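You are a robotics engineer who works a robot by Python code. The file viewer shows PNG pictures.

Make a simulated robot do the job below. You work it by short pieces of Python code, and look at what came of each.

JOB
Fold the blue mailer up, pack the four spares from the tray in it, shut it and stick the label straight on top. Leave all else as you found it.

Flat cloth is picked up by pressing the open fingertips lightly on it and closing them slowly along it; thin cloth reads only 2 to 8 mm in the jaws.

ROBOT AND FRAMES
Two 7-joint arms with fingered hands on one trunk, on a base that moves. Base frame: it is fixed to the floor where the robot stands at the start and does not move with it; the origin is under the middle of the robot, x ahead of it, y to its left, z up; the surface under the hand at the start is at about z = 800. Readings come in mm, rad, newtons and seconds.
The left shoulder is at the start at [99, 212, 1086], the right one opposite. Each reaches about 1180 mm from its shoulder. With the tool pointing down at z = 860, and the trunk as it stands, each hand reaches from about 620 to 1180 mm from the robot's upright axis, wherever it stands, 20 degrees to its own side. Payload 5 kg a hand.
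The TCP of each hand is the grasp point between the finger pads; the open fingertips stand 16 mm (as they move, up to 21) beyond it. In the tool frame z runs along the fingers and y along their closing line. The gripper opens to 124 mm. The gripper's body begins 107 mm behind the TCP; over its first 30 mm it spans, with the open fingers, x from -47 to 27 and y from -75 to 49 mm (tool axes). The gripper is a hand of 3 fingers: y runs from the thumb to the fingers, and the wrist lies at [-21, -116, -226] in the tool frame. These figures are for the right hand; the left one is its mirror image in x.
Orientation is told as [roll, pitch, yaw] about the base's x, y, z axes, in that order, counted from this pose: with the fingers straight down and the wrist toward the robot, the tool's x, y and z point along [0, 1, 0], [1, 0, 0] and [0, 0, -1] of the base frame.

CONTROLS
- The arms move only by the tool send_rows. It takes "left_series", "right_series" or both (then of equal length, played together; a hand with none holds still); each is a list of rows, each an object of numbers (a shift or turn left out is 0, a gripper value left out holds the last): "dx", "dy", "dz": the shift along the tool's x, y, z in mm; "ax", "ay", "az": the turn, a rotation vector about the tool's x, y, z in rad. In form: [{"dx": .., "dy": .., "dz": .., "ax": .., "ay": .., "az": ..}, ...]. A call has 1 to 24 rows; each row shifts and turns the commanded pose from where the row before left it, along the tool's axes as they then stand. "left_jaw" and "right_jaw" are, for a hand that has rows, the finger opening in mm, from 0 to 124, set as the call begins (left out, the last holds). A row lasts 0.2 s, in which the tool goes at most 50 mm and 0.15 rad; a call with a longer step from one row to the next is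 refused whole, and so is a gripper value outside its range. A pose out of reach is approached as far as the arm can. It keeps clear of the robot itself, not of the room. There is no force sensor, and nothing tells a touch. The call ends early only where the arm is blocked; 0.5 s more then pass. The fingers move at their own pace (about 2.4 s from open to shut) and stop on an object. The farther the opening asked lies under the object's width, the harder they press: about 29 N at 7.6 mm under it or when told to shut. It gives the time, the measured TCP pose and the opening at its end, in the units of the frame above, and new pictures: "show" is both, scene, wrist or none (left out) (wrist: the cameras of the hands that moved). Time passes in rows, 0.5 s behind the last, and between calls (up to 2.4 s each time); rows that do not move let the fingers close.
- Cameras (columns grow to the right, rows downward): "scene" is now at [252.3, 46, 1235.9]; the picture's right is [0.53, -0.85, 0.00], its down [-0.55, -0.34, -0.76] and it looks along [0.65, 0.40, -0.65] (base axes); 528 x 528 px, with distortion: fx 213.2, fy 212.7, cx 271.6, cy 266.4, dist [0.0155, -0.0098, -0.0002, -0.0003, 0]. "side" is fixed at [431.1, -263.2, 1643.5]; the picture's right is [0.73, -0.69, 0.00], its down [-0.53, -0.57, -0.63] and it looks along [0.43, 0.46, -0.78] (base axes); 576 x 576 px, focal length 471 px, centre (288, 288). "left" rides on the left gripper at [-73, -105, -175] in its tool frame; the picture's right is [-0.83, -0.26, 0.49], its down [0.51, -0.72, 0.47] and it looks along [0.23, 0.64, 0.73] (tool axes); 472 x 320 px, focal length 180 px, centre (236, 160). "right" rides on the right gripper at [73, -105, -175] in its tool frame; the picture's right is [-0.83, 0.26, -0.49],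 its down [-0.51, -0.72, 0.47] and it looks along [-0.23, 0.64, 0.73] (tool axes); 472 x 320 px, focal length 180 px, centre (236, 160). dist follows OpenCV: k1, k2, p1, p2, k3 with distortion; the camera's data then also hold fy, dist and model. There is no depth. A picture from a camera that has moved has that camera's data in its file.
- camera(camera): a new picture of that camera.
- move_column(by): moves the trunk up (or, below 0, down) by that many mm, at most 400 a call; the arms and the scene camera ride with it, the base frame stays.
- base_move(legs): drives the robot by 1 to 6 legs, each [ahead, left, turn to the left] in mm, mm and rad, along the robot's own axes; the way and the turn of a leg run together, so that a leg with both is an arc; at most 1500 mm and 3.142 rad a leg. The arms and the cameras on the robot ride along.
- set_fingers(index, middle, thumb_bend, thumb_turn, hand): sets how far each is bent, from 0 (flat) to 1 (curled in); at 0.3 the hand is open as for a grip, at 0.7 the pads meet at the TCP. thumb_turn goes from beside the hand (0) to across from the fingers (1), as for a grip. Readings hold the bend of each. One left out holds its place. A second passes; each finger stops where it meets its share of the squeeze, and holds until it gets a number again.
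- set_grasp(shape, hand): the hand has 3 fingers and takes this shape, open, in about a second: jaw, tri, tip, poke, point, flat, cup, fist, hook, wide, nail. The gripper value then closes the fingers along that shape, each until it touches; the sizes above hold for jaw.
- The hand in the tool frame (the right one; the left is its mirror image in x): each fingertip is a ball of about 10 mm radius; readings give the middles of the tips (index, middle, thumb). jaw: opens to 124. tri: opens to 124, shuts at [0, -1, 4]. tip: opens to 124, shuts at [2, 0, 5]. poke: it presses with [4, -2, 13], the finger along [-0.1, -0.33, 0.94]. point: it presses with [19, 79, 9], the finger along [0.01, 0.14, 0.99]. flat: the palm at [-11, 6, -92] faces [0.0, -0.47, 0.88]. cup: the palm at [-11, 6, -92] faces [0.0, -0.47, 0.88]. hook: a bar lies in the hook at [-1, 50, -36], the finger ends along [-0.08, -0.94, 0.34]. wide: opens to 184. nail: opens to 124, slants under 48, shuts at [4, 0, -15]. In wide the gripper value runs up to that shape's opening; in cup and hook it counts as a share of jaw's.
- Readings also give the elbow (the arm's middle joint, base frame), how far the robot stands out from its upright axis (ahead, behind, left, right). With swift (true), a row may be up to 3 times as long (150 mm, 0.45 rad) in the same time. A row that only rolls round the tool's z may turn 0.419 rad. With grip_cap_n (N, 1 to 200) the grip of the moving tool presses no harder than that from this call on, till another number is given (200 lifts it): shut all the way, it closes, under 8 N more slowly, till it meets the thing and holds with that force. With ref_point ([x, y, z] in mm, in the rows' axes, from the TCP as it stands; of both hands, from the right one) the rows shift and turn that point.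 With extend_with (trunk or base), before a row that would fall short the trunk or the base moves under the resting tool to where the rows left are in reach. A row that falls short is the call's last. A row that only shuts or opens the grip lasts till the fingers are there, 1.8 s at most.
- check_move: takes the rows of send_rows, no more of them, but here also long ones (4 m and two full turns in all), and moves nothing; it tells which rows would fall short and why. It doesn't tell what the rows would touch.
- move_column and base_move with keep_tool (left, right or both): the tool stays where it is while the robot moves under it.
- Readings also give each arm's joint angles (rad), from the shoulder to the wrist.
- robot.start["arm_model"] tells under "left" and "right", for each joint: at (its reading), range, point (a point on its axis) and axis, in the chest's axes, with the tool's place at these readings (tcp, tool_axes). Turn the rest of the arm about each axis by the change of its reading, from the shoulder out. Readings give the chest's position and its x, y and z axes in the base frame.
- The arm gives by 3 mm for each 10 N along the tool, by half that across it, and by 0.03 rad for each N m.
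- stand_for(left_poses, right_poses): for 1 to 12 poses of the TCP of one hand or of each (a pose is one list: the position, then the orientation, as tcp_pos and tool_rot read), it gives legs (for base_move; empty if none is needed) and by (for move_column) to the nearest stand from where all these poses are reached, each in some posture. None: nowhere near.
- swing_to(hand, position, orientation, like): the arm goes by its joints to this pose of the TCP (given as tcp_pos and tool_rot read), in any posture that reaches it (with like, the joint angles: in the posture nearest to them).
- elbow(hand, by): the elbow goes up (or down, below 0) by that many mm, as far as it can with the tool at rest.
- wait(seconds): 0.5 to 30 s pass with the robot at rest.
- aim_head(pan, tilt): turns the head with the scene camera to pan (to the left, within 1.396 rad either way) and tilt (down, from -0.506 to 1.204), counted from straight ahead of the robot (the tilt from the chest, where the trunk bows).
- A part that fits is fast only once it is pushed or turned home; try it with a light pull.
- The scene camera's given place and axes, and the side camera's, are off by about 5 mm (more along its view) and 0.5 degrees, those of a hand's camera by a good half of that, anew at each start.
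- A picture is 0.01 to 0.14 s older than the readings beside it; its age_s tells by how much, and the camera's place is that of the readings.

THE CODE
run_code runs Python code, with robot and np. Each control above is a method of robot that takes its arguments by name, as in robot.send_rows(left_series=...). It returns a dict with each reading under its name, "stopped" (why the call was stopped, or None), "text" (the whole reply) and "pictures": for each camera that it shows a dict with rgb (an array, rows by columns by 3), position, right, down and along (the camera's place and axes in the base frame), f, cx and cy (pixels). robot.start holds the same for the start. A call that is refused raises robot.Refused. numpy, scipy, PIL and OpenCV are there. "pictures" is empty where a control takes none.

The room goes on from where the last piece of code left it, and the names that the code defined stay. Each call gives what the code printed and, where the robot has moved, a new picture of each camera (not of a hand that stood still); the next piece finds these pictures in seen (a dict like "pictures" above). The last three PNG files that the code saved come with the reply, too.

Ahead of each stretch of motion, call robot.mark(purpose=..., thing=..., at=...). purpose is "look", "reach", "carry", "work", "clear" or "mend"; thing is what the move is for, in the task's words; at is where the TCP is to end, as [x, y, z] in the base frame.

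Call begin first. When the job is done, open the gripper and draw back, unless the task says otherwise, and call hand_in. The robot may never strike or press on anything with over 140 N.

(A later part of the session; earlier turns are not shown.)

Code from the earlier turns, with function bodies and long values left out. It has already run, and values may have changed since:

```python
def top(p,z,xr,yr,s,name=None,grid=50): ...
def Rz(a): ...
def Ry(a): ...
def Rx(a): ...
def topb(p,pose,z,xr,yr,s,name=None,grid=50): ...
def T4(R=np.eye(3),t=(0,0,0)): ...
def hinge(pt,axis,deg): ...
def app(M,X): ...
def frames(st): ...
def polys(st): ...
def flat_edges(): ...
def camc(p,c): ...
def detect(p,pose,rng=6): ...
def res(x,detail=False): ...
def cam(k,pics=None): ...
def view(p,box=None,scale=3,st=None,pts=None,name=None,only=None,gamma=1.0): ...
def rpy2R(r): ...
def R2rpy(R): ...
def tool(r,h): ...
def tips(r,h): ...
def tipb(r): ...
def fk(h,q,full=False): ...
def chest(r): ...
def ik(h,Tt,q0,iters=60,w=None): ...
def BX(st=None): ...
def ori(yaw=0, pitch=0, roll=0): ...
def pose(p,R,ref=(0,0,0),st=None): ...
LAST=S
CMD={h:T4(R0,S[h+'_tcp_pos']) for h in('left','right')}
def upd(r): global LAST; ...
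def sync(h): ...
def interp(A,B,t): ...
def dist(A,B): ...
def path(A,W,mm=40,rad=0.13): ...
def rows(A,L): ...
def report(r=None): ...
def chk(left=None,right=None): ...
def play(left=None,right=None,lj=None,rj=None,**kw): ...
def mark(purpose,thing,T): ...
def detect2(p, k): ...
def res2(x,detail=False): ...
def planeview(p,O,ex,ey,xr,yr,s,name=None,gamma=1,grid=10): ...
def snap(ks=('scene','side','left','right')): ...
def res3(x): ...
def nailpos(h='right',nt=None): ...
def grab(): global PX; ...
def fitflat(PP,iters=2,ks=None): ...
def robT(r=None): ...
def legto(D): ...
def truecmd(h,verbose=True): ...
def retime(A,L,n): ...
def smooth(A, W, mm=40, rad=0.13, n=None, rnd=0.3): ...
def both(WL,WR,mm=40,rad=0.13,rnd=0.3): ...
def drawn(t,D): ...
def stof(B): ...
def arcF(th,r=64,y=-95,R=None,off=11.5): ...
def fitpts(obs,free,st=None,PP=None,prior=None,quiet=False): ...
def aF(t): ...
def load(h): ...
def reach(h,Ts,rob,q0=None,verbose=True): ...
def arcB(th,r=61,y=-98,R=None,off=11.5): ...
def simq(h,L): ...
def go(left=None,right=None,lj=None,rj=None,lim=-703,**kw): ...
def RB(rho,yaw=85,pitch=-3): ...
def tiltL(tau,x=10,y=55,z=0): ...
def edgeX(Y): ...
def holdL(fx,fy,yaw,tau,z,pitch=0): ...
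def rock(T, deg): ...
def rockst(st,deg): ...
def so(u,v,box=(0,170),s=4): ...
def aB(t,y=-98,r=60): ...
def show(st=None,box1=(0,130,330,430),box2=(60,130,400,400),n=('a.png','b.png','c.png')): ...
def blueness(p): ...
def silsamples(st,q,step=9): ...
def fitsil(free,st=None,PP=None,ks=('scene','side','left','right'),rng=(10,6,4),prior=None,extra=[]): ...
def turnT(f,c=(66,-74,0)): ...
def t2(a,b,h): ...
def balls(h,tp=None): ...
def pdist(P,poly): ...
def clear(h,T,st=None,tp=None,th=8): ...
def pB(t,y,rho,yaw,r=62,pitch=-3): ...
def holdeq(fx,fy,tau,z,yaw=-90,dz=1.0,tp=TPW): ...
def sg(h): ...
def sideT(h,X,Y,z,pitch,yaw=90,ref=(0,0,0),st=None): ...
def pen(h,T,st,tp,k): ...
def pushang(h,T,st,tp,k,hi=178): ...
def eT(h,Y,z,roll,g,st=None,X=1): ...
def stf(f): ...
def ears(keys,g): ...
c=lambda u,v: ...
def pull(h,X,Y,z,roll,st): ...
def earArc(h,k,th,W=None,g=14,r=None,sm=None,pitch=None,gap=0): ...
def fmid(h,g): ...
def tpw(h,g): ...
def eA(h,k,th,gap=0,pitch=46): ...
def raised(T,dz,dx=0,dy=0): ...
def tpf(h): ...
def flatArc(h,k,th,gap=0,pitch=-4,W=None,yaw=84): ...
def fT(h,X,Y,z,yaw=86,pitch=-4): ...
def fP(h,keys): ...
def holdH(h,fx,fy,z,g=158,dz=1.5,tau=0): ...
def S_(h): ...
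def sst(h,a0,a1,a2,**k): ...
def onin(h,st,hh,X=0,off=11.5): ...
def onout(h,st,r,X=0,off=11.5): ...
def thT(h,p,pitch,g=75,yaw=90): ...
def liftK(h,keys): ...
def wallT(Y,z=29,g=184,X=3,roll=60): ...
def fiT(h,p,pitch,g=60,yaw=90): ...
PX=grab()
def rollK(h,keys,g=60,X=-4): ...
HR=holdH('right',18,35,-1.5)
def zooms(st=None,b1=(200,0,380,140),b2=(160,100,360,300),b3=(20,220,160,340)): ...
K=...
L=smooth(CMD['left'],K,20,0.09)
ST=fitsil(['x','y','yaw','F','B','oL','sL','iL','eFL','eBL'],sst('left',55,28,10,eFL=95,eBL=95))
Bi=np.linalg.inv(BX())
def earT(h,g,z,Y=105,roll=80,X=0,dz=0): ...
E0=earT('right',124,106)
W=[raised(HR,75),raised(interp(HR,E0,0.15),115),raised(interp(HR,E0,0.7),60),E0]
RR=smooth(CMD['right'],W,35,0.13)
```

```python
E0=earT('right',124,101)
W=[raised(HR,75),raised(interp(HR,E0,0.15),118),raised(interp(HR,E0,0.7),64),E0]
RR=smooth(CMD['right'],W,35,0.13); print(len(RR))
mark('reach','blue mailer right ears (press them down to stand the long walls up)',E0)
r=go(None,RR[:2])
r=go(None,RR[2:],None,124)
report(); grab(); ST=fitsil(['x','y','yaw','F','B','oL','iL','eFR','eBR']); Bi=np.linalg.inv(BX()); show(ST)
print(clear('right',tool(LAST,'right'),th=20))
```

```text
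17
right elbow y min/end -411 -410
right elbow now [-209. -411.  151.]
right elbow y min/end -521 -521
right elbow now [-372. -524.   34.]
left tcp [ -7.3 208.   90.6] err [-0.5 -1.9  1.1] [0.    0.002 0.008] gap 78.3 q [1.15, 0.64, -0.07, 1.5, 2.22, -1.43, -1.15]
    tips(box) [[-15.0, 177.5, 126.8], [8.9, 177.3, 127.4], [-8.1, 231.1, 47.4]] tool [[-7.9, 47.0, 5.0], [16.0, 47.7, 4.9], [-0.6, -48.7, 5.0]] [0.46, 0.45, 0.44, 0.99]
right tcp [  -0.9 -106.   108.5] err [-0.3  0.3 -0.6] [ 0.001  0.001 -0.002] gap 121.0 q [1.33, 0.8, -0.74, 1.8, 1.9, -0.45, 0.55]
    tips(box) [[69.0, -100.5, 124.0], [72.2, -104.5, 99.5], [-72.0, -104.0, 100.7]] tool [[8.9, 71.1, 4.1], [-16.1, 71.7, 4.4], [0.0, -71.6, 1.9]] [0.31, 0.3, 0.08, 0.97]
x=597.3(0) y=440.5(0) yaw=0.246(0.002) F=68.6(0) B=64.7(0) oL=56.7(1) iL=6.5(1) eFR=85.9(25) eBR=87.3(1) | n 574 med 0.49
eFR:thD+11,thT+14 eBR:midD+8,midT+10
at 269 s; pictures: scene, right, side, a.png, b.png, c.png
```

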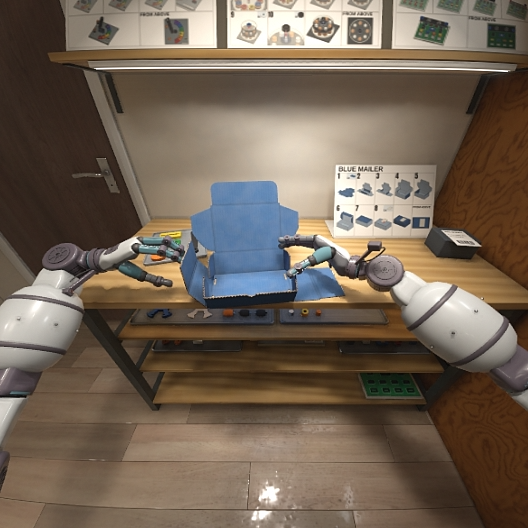

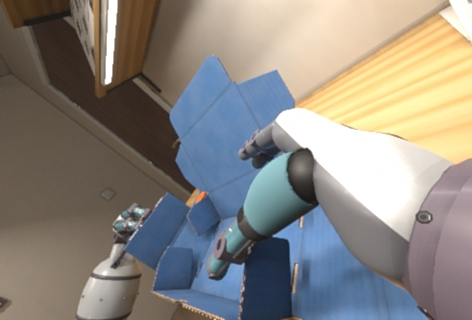

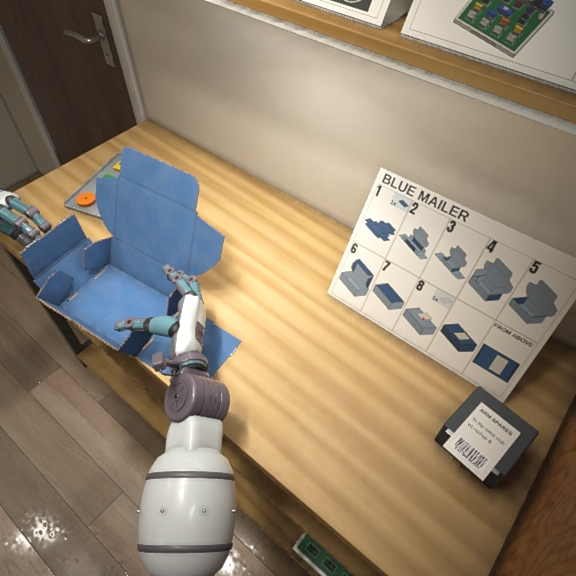

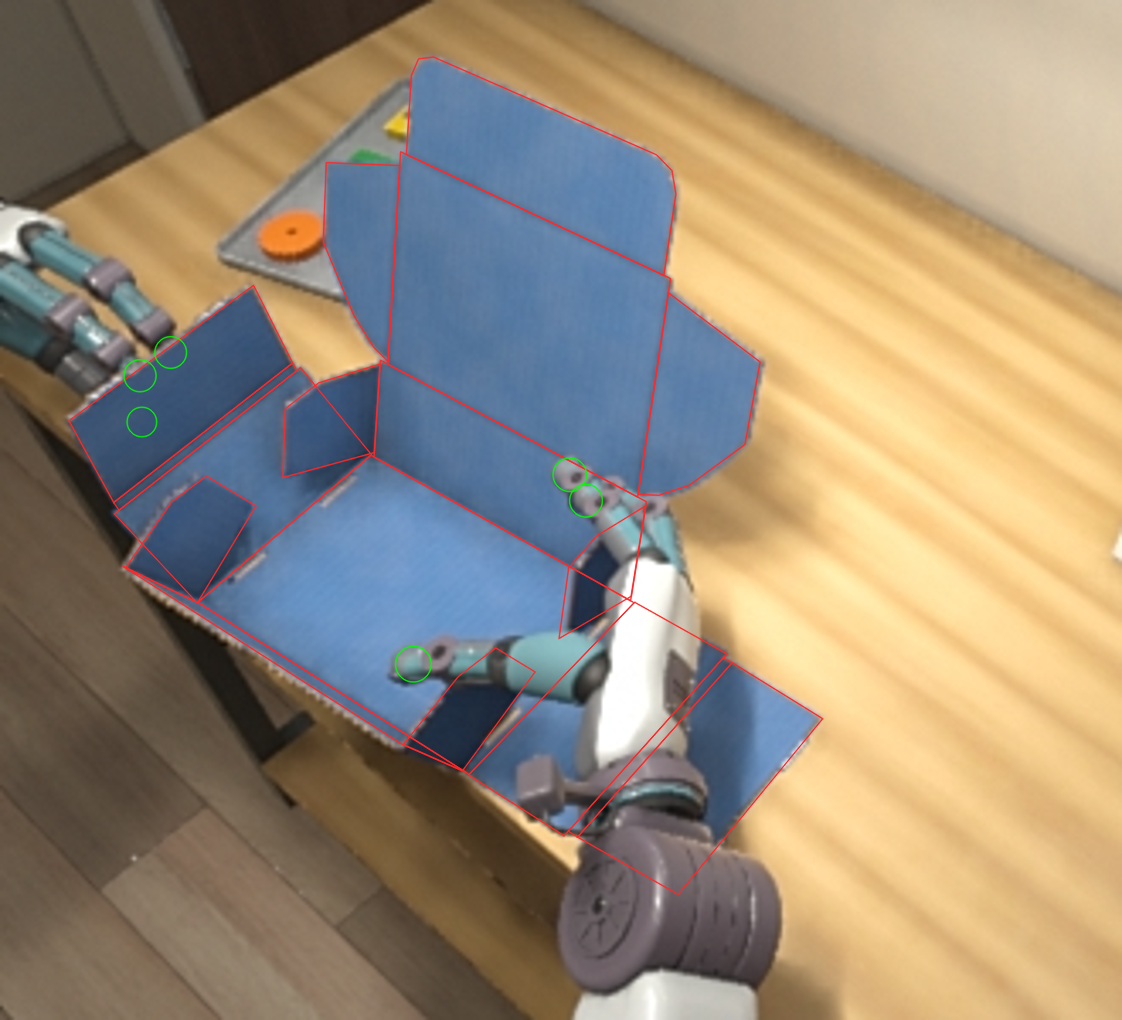

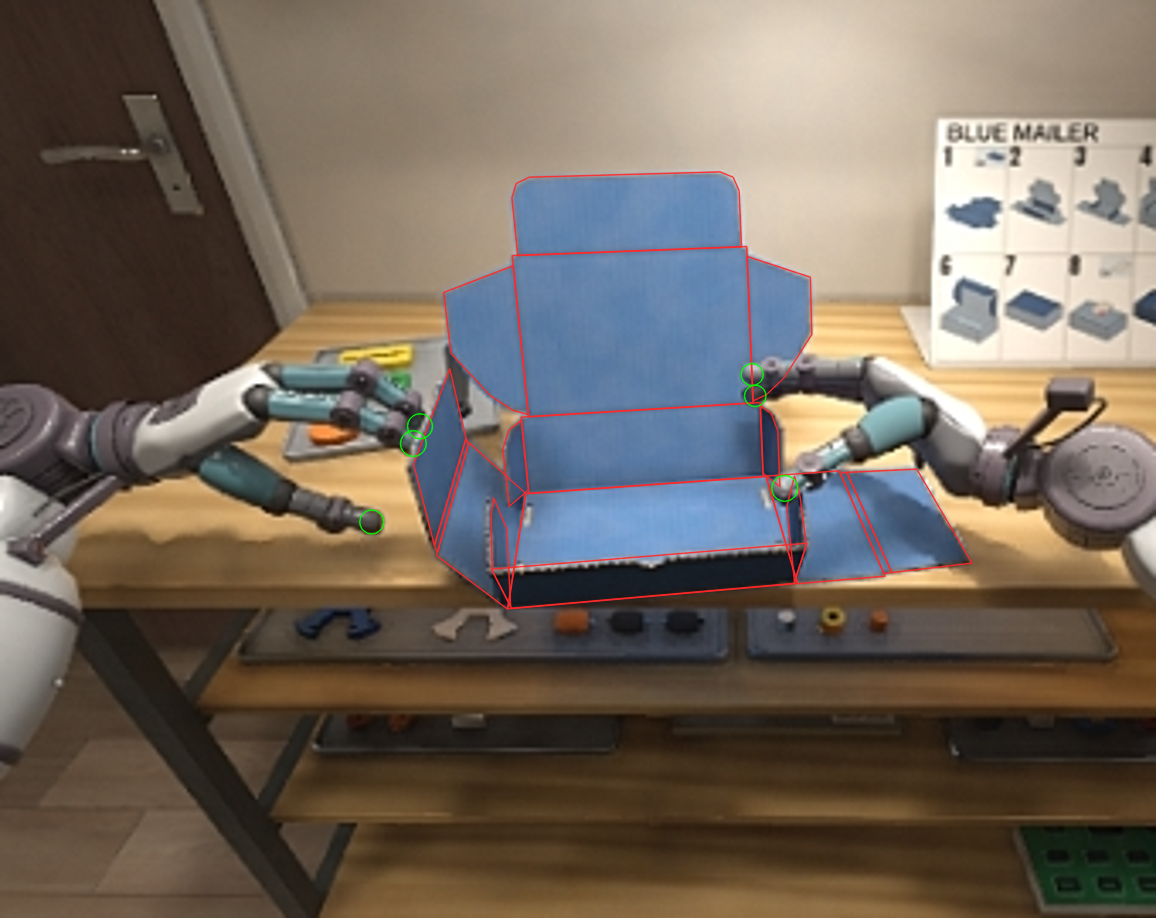

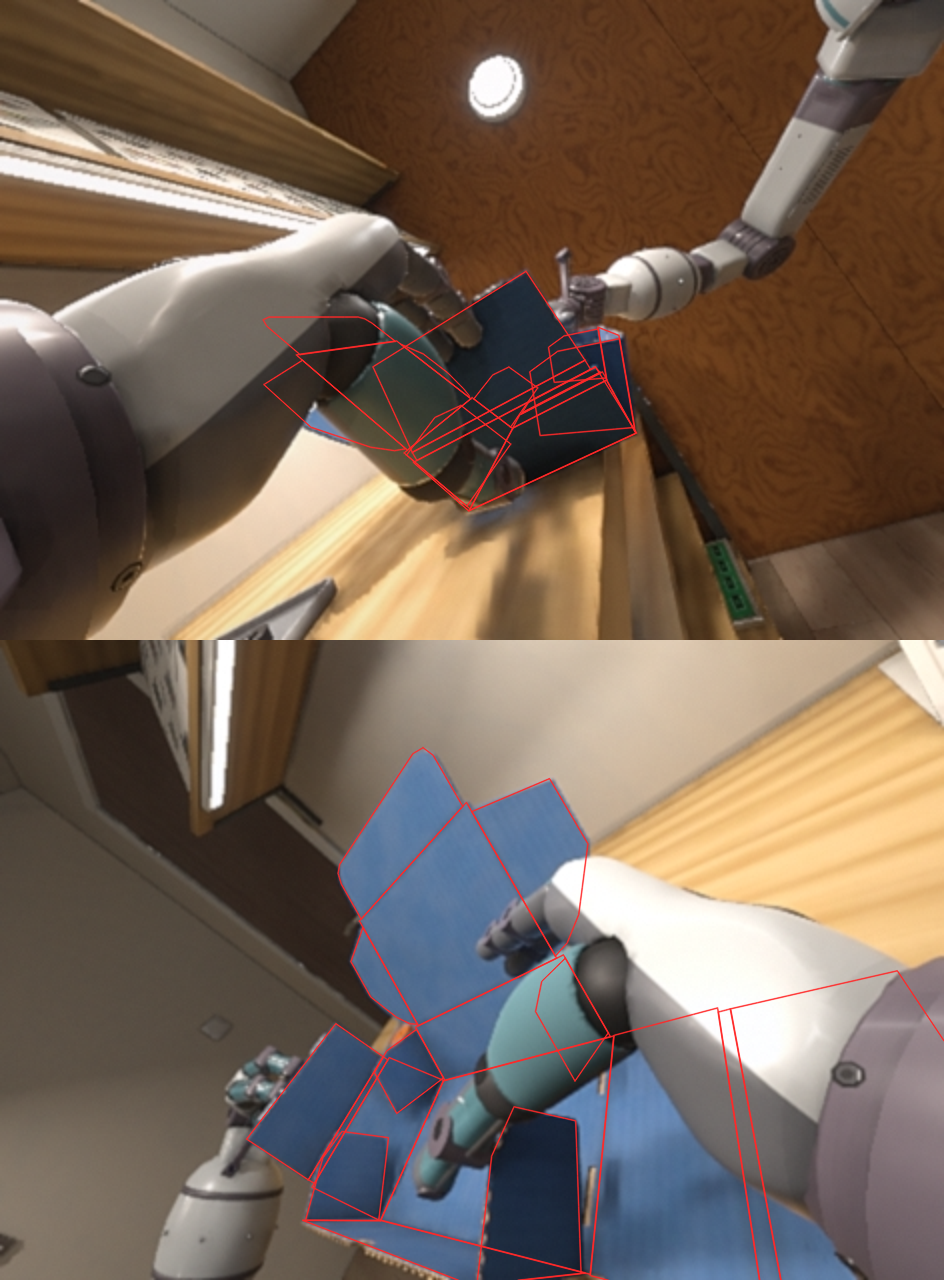

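```python
E1=earT('right',124,90.5); E2=earT('right',72,83,Y=105)
mark('work','blue mailer right ears (press down, long walls upright)',E2)
r=go(None,smooth(CMD['right'],[E1],6,0.05))
print(np.round(app(Bi,tips(LAST,'right')),1))
r=go(None,smooth(CMD['right'],[E2],n=5),None,72)
report(); grab(); S1=fitsil(['x','y','yaw','F','B','oL','iL','eFR','eBR','eFL','eBL'],dict(ST,F=82,B=82),rng=(16,10,6,4)); show(S1)
```

```text
right elbow y min/end -520 -519
right elbow now [-374. -518.   25.]
[[  70.9  -99.8  113.3]
 [  74.1 -103.9   88.8]
 [ -70.1 -103.4   89.7]]
right elbow y min/end -517 -510
right elbow now [-378. -513.    6.]
left tcp [ -6.7 207.6  90.3] err [-0.5 -1.9  0.8] [0.    0.003 0.006] gap 78.3 q [1.15, 0.65, -0.07, 1.5, 2.22, -1.43, -1.15]
    tips(box) [[-14.4, 177.1, 126.5], [9.5, 176.9, 127.0], [-7.5, 230.7, 47.1]] tool [[-7.9, 47.0, 5.0], [16.0, 47.7, 4.9], [-0.6, -48.7, 5.0]] [0.46, 0.45, 0.44, 0.99]
right tcp [  -0.4 -108.9   92.5] err [0.8 0.5 0.9] [-0.005 -0.004 -0.   ] gap 50.5 q [1.26, 0.77, -0.67, 1.78, 1.94, -0.47, 0.4]
    tips(box) [[29.0, -103.8, 104.5], [43.3, -107.2, 84.4], [-21.3, -107.2, 90.3]] tool [[7.7, 31.0, 3.8], [-14.7, 41.7, 4.4], [1.6, -21.0, 1.5]] [0.57, 0.5, 0.6, 1.0]
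x=598.3(0) y=440.4(0) yaw=0.244(0.002) F=-292.9(0) B=71.5(0) oL=56.5(1) iL=6.3(1) eFR=81.0(26) eBR=87.6(2) eFL=448.1(10) eBL=89.7(2) | n 567 med 0.48
at 273 s; pictures: scene, right, side, a.png, b.png, c.png
```

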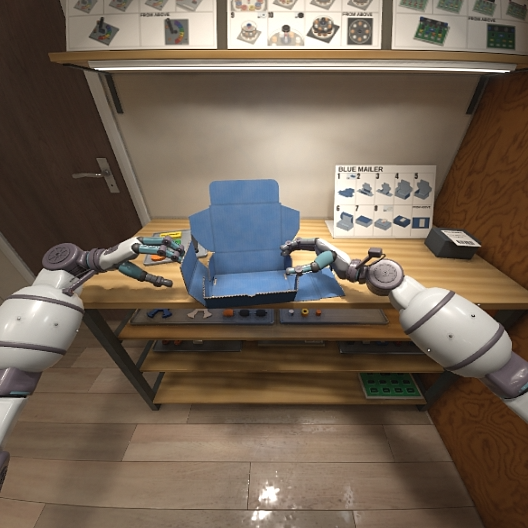

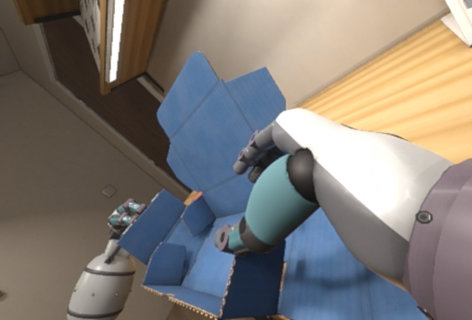

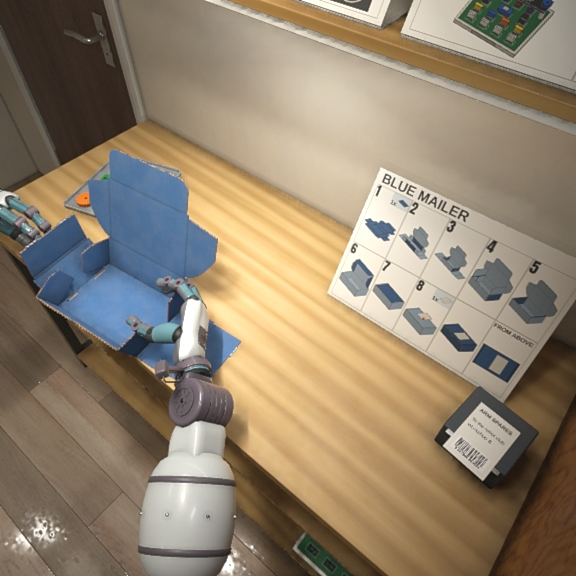

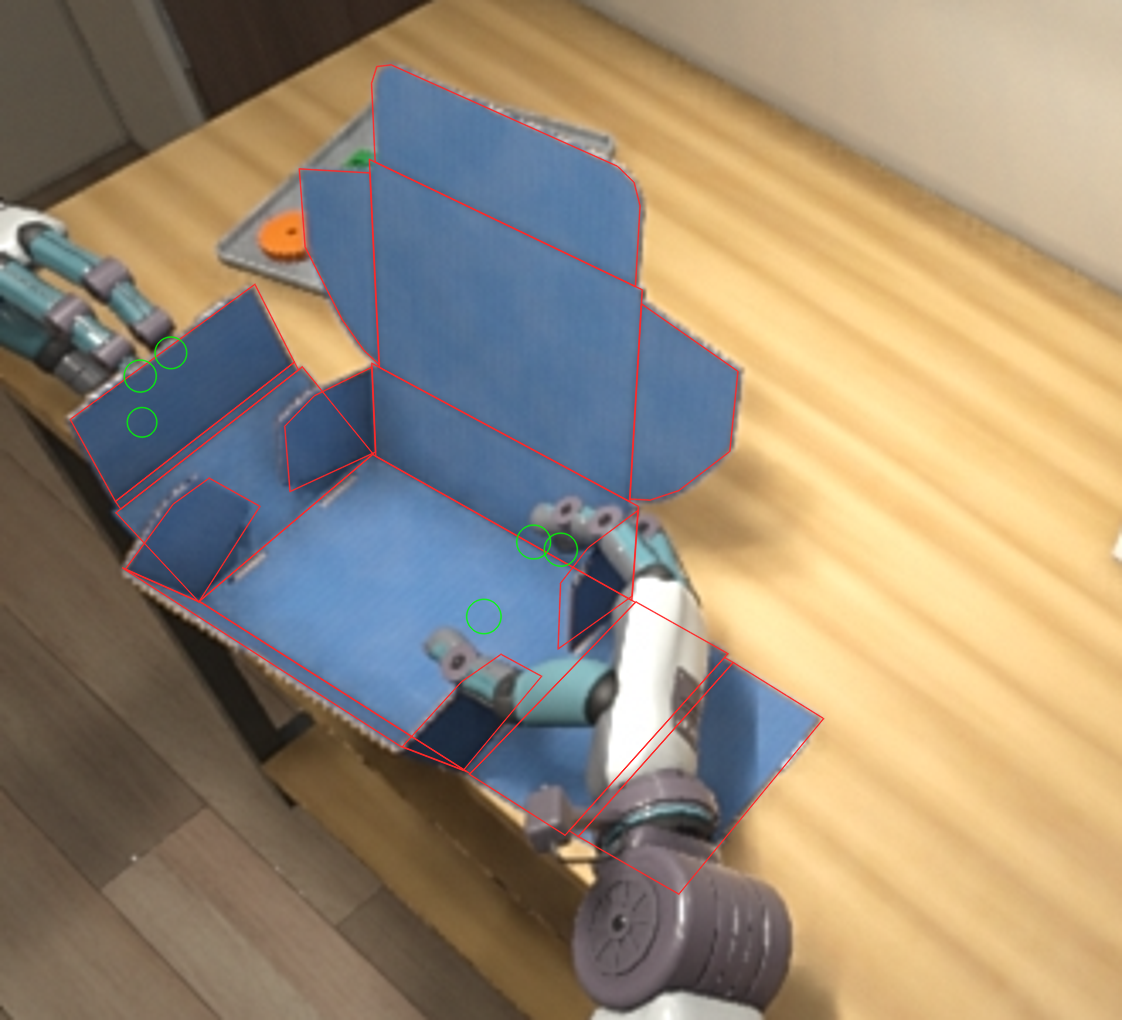

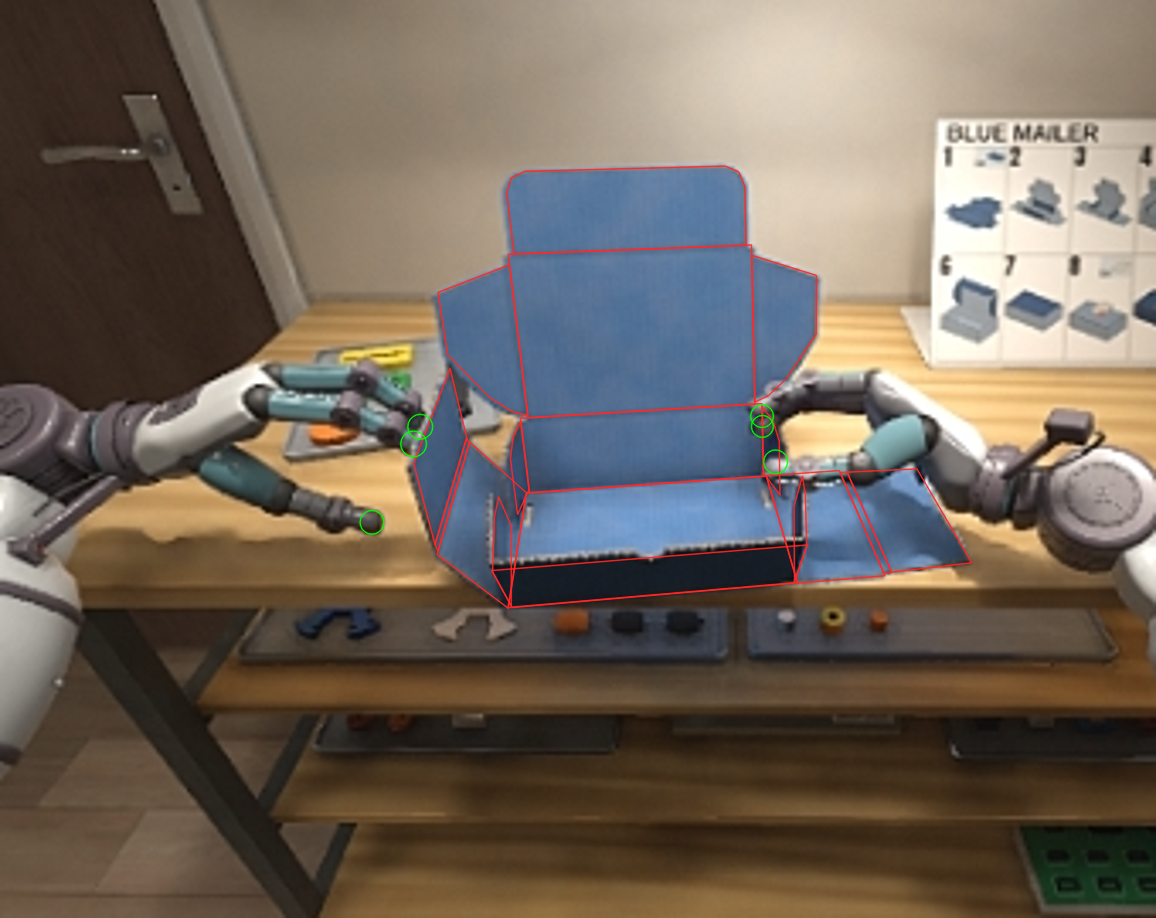

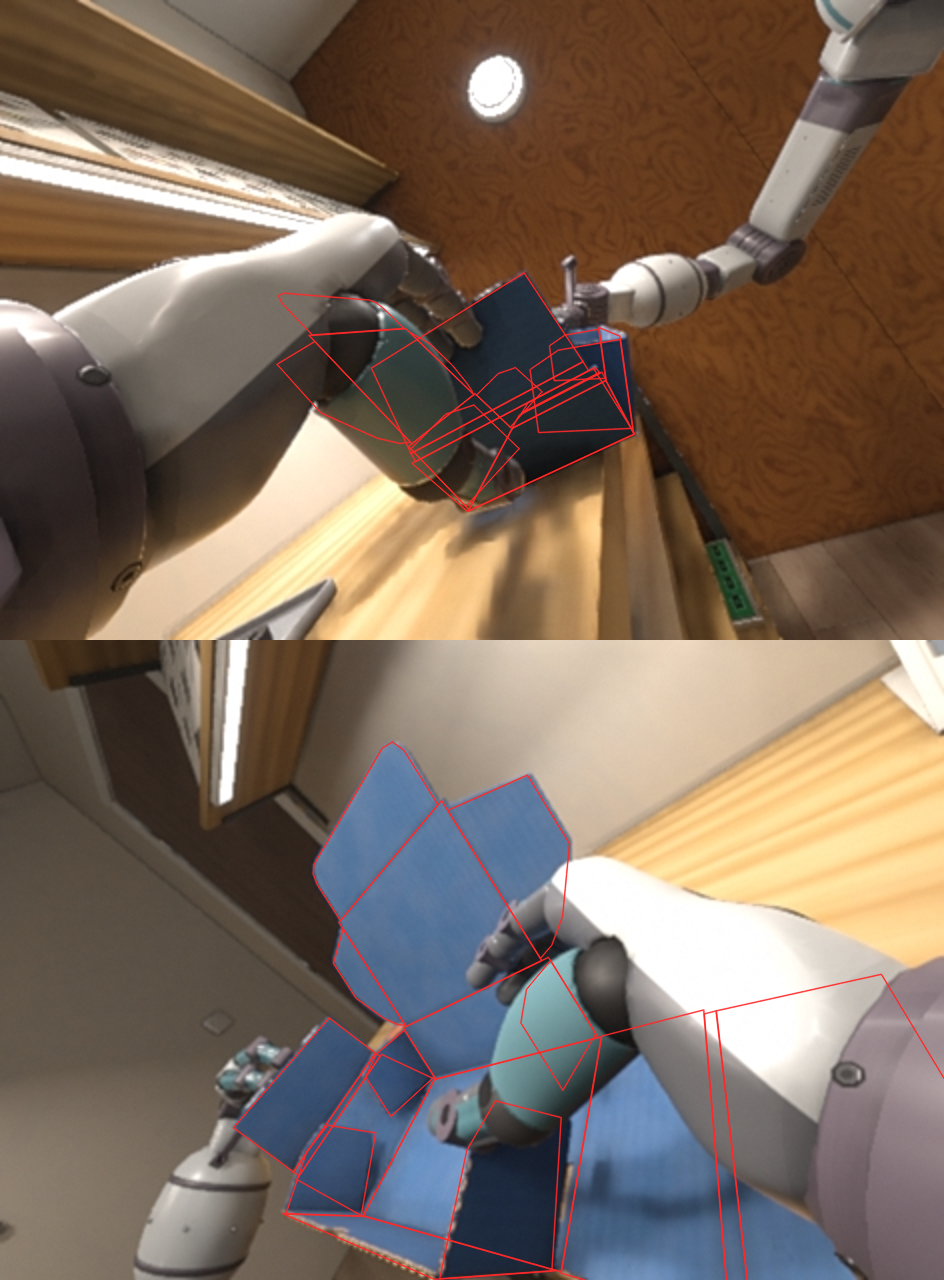

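```python
r=upd(robot.wait(0.5)); report(); grab()
S1=fitsil(['x','y','yaw','F','B','oL','iL','eFR','eBR'],dict(ST,F=72,B=72)); 
view(cam('right',PX),(180,110,340,320),5,None,None,'a.png',gamma=0.8); view(cam('scene',PX),(260,225,350,310),10,None,None,'b.png',gamma=0.8); view(cam('side',PX),(100,255,230,375),8,None,None,'c.png',gamma=0.8)
```

```text
Traceback (most recent call last):
  File "code120", line 1, in <module>
    r=upd(robot.wait(0.5)); report(); grab()
          ~~~~~~~~~~^^^^^
TypeError: Robot.__getattr__.<locals>.call() takes 0 positional arguments but 1 was given
at 273 s; pictures: none, as the robot has not moved
```

```python
r=upd(robot.wait(seconds=0.5)); report(); grab()
S1=fitsil(['x','y','yaw','F','B','oL','iL','eFR','eBR'],dict(ST,F=72,B=72)); 
view(cam('right',PX),(180,110,340,320),5,None,None,'a.png',gamma=0.8); view(cam('scene',PX),(260,225,350,310),10,None,None,'b.png',gamma=0.8); view(cam('side',PX),(100,255,230,375),8,None,None,'c.png',gamma=0.8)
```

```text
left tcp [ -7.2 207.6  90.9] err [-1.  -1.9  1.4] [0.    0.002 0.006] gap 78.3 q [1.15, 0.65, -0.07, 1.5, 2.22, -1.43, -1.15]
    tips(box) [[-14.9, 177.1, 127.1], [9.0, 176.9, 127.7], [-8.0, 230.7, 47.7]] tool [[-7.9, 47.0, 5.0], [16.0, 47.7, 4.9], [-0.6, -48.7, 5.0]] [0.46, 0.45, 0.44, 0.99]
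right tcp [  -0.2 -110.7   95.8] err [ 1.  -1.3  4.2] [-0.008  0.018  0.005] gap 69.4 q [1.28, 0.78, -0.69, 1.78, 1.94, -0.48, 0.44]
    tips(box) [[43.1, -104.1, 109.4], [47.6, -108.5, 85.7], [-45.8, -107.2, 88.0]] tool [[8.2, 44.9, 4.9], [-16.3, 45.8, 4.9], [-0.4, -46.2, 3.9]] [0.47, 0.47, 0.48, 1.0]
x=597.9(0) y=440.5(0) yaw=0.244(0.002) F=69.8(0) B=71.8(0) oL=56.7(1) iL=6.3(1) eFR=82.4(26) eBR=83.7(2) | n 573 med 0.5
at 274 s; pictures: scene, side, a.png, b.png, c.png
```

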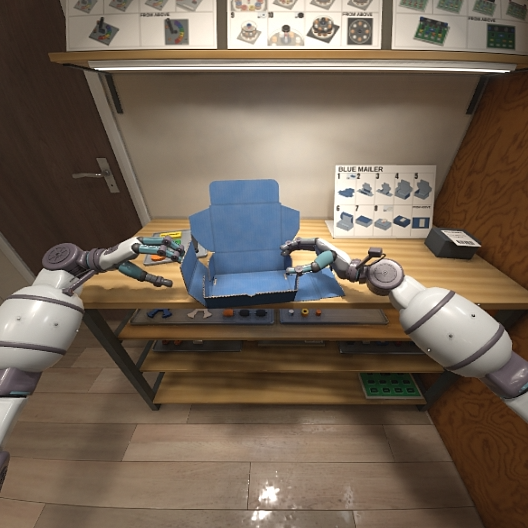

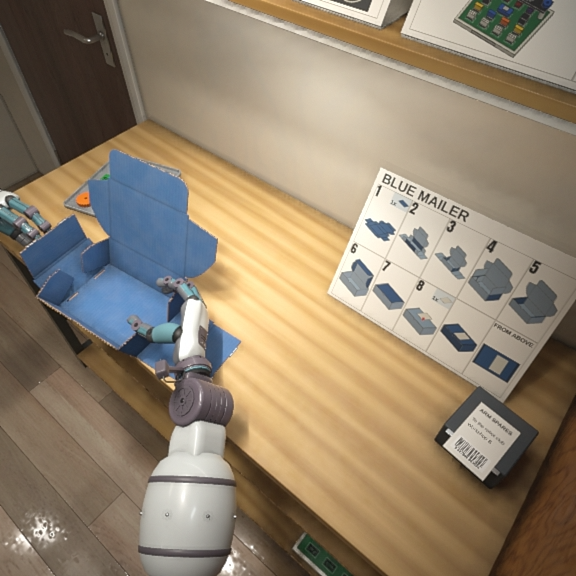

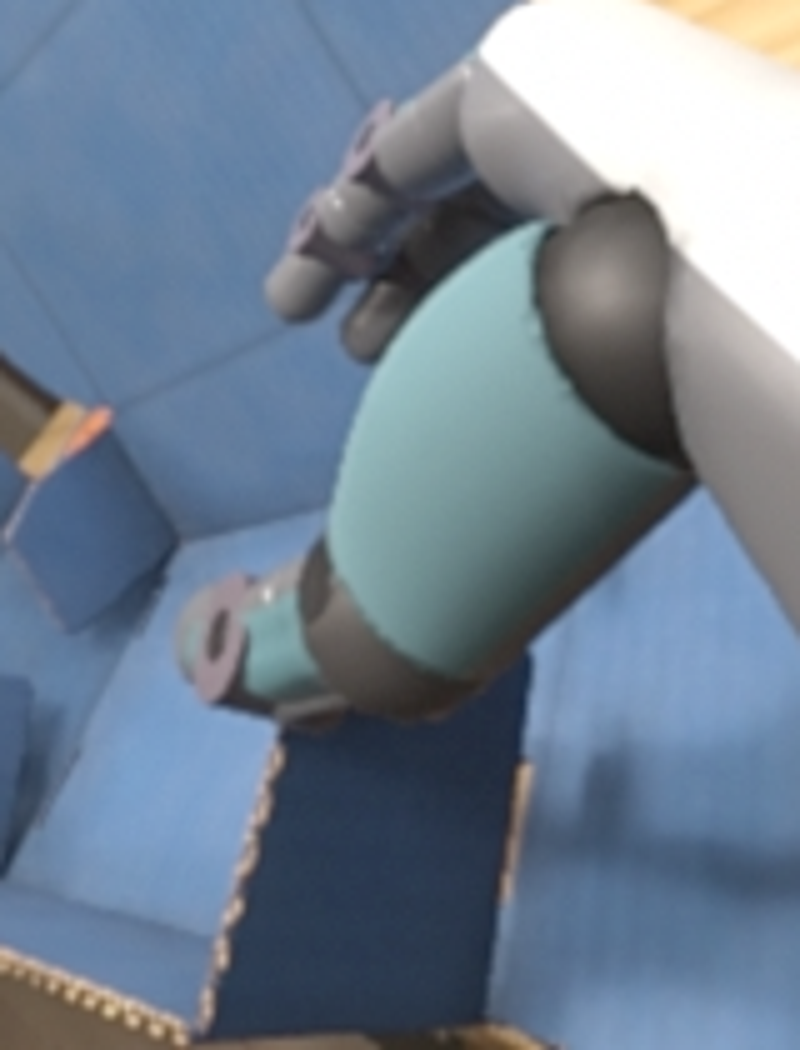

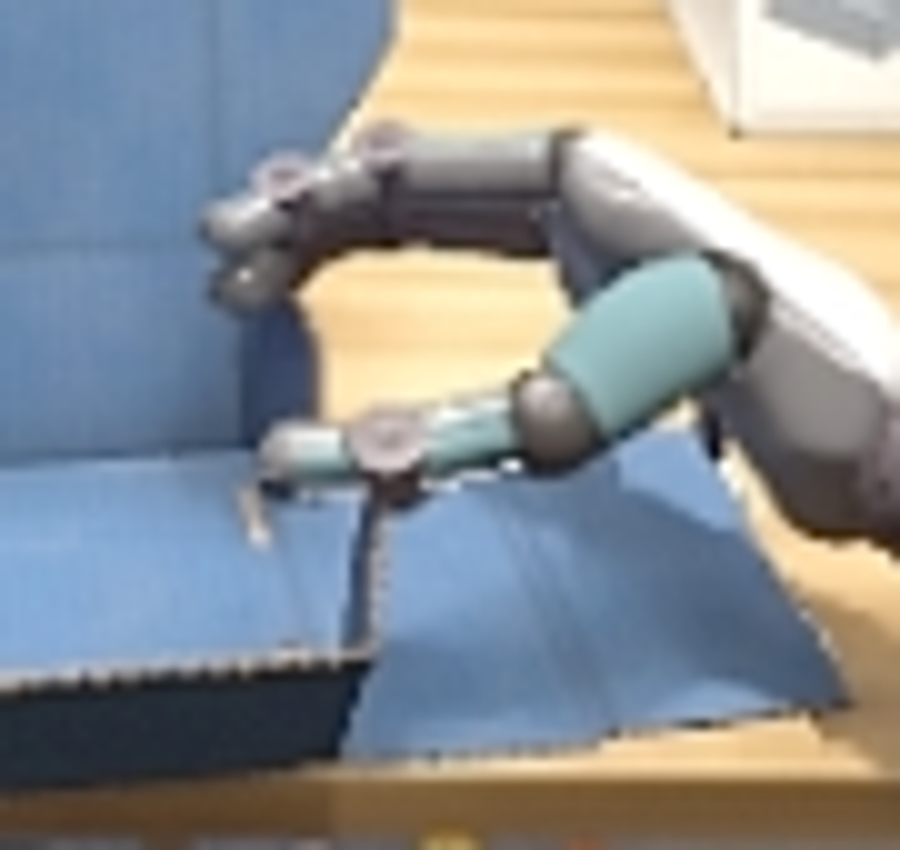

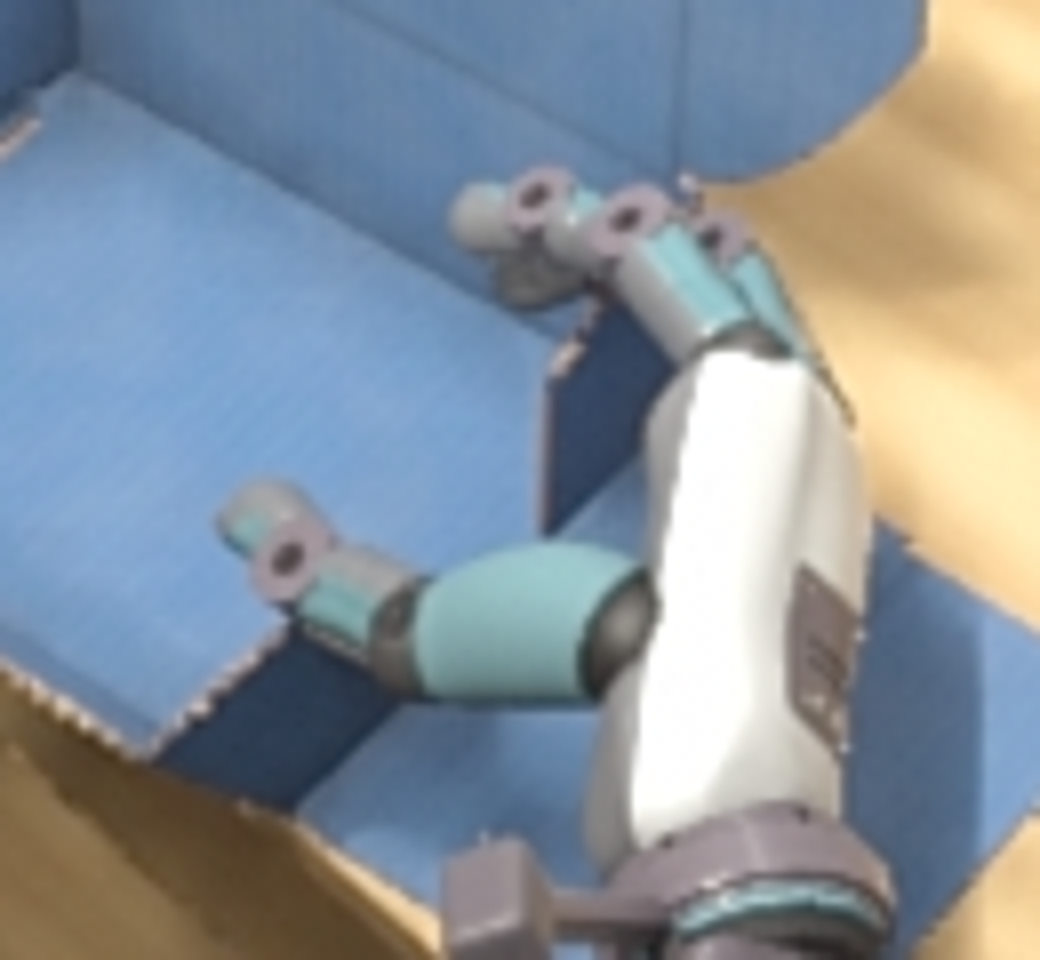

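```python
ST.update(F=S1['F'],B=S1['B'],eFR=83,eBR=84)
E3=earT('right',56,78,Y=105)
mark('work','blue mailer right ears (press down, long walls upright)',E3)
r=go(None,smooth(CMD['right'],[E3],n=2)); report()
r=upd(robot.set_fingers(index=0.55,middle=0.55,thumb_bend=0.555,hand='right')); print(r['stopped']); report(); grab()
S1=fitsil(['x','y','yaw','F','B','oL','iL'],dict(ST,F=77,B=78)); show(S1)
```

```text
right elbow y min/end -506 -502
right elbow now [-378. -509.    9.]
left tcp [ -7.3 208.8  90.3] err [-1.1 -0.7  0.8] [0.    0.001 0.007] gap 78.3 q [1.15, 0.65, -0.07, 1.5, 2.22, -1.43, -1.15]
    tips(box) [[-15.0, 178.3, 126.5], [8.9, 178.1, 127.1], [-8.1, 231.9, 47.1]] tool [[-7.9, 47.0, 5.0], [16.0, 47.7, 4.9], [-0.6, -48.7, 5.0]] [0.46, 0.45, 0.44, 0.99]
right tcp [   0.5 -114.1   95.4] err [ 2.  -3.9  8.7] [-0.011  0.029  0.003] gap 69.3 q [1.27, 0.77, -0.66, 1.77, 1.95, -0.48, 0.39]
    tips(box) [[44.0, -108.0, 110.6], [48.5, -112.0, 86.5], [-44.1, -109.6, 89.4]] tool [[8.6, 45.5, 4.4], [-16.3, 45.8, 4.9], [2.5, -44.9, 4.3]] [0.47, 0.47, 0.48, 0.99]
None
left tcp [ -7.  208.9  90.2] err [-0.8 -0.6  0.7] [0.    0.002 0.006] gap 78.3 q [1.15, 0.65, -0.07, 1.5, 2.22, -1.43, -1.15]
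    tips(box) [[-14.7, 178.4, 126.4], [9.2, 178.2, 127.0], [-7.8, 232.0, 47.0]] tool [[-7.9, 47.0, 5.0], [16.0, 47.7, 4.9], [-0.6, -48.7, 5.0]] [0.46, 0.45, 0.44, 0.99]
right tcp [  -0.6 -111.9   89.9] err [ 0.9 -1.7  3.2] [-0.009  0.005  0.001] gap 41.3 q [1.24, 0.75, -0.64, 1.78, 1.96, -0.48, 0.35]
    tips(box) [[30.2, -105.7, 103.2], [27.5, -110.5, 78.1], [-22.0, -109.4, 85.3]] tool [[8.1, 32.8, 4.8], [-16.5, 25.3, 4.4], [0.1, -21.9, 2.6]] [0.55, 0.61, 0.59, 1.0]
x=598.6(0) y=440.5(0) yaw=0.242(0.002) F=83.4(1) B=83.6(0) oL=55.6(1) iL=7.7(1) | n 572 med 0.49
at 276 s; pictures: scene, right, side, a.png, b.png, c.png
```

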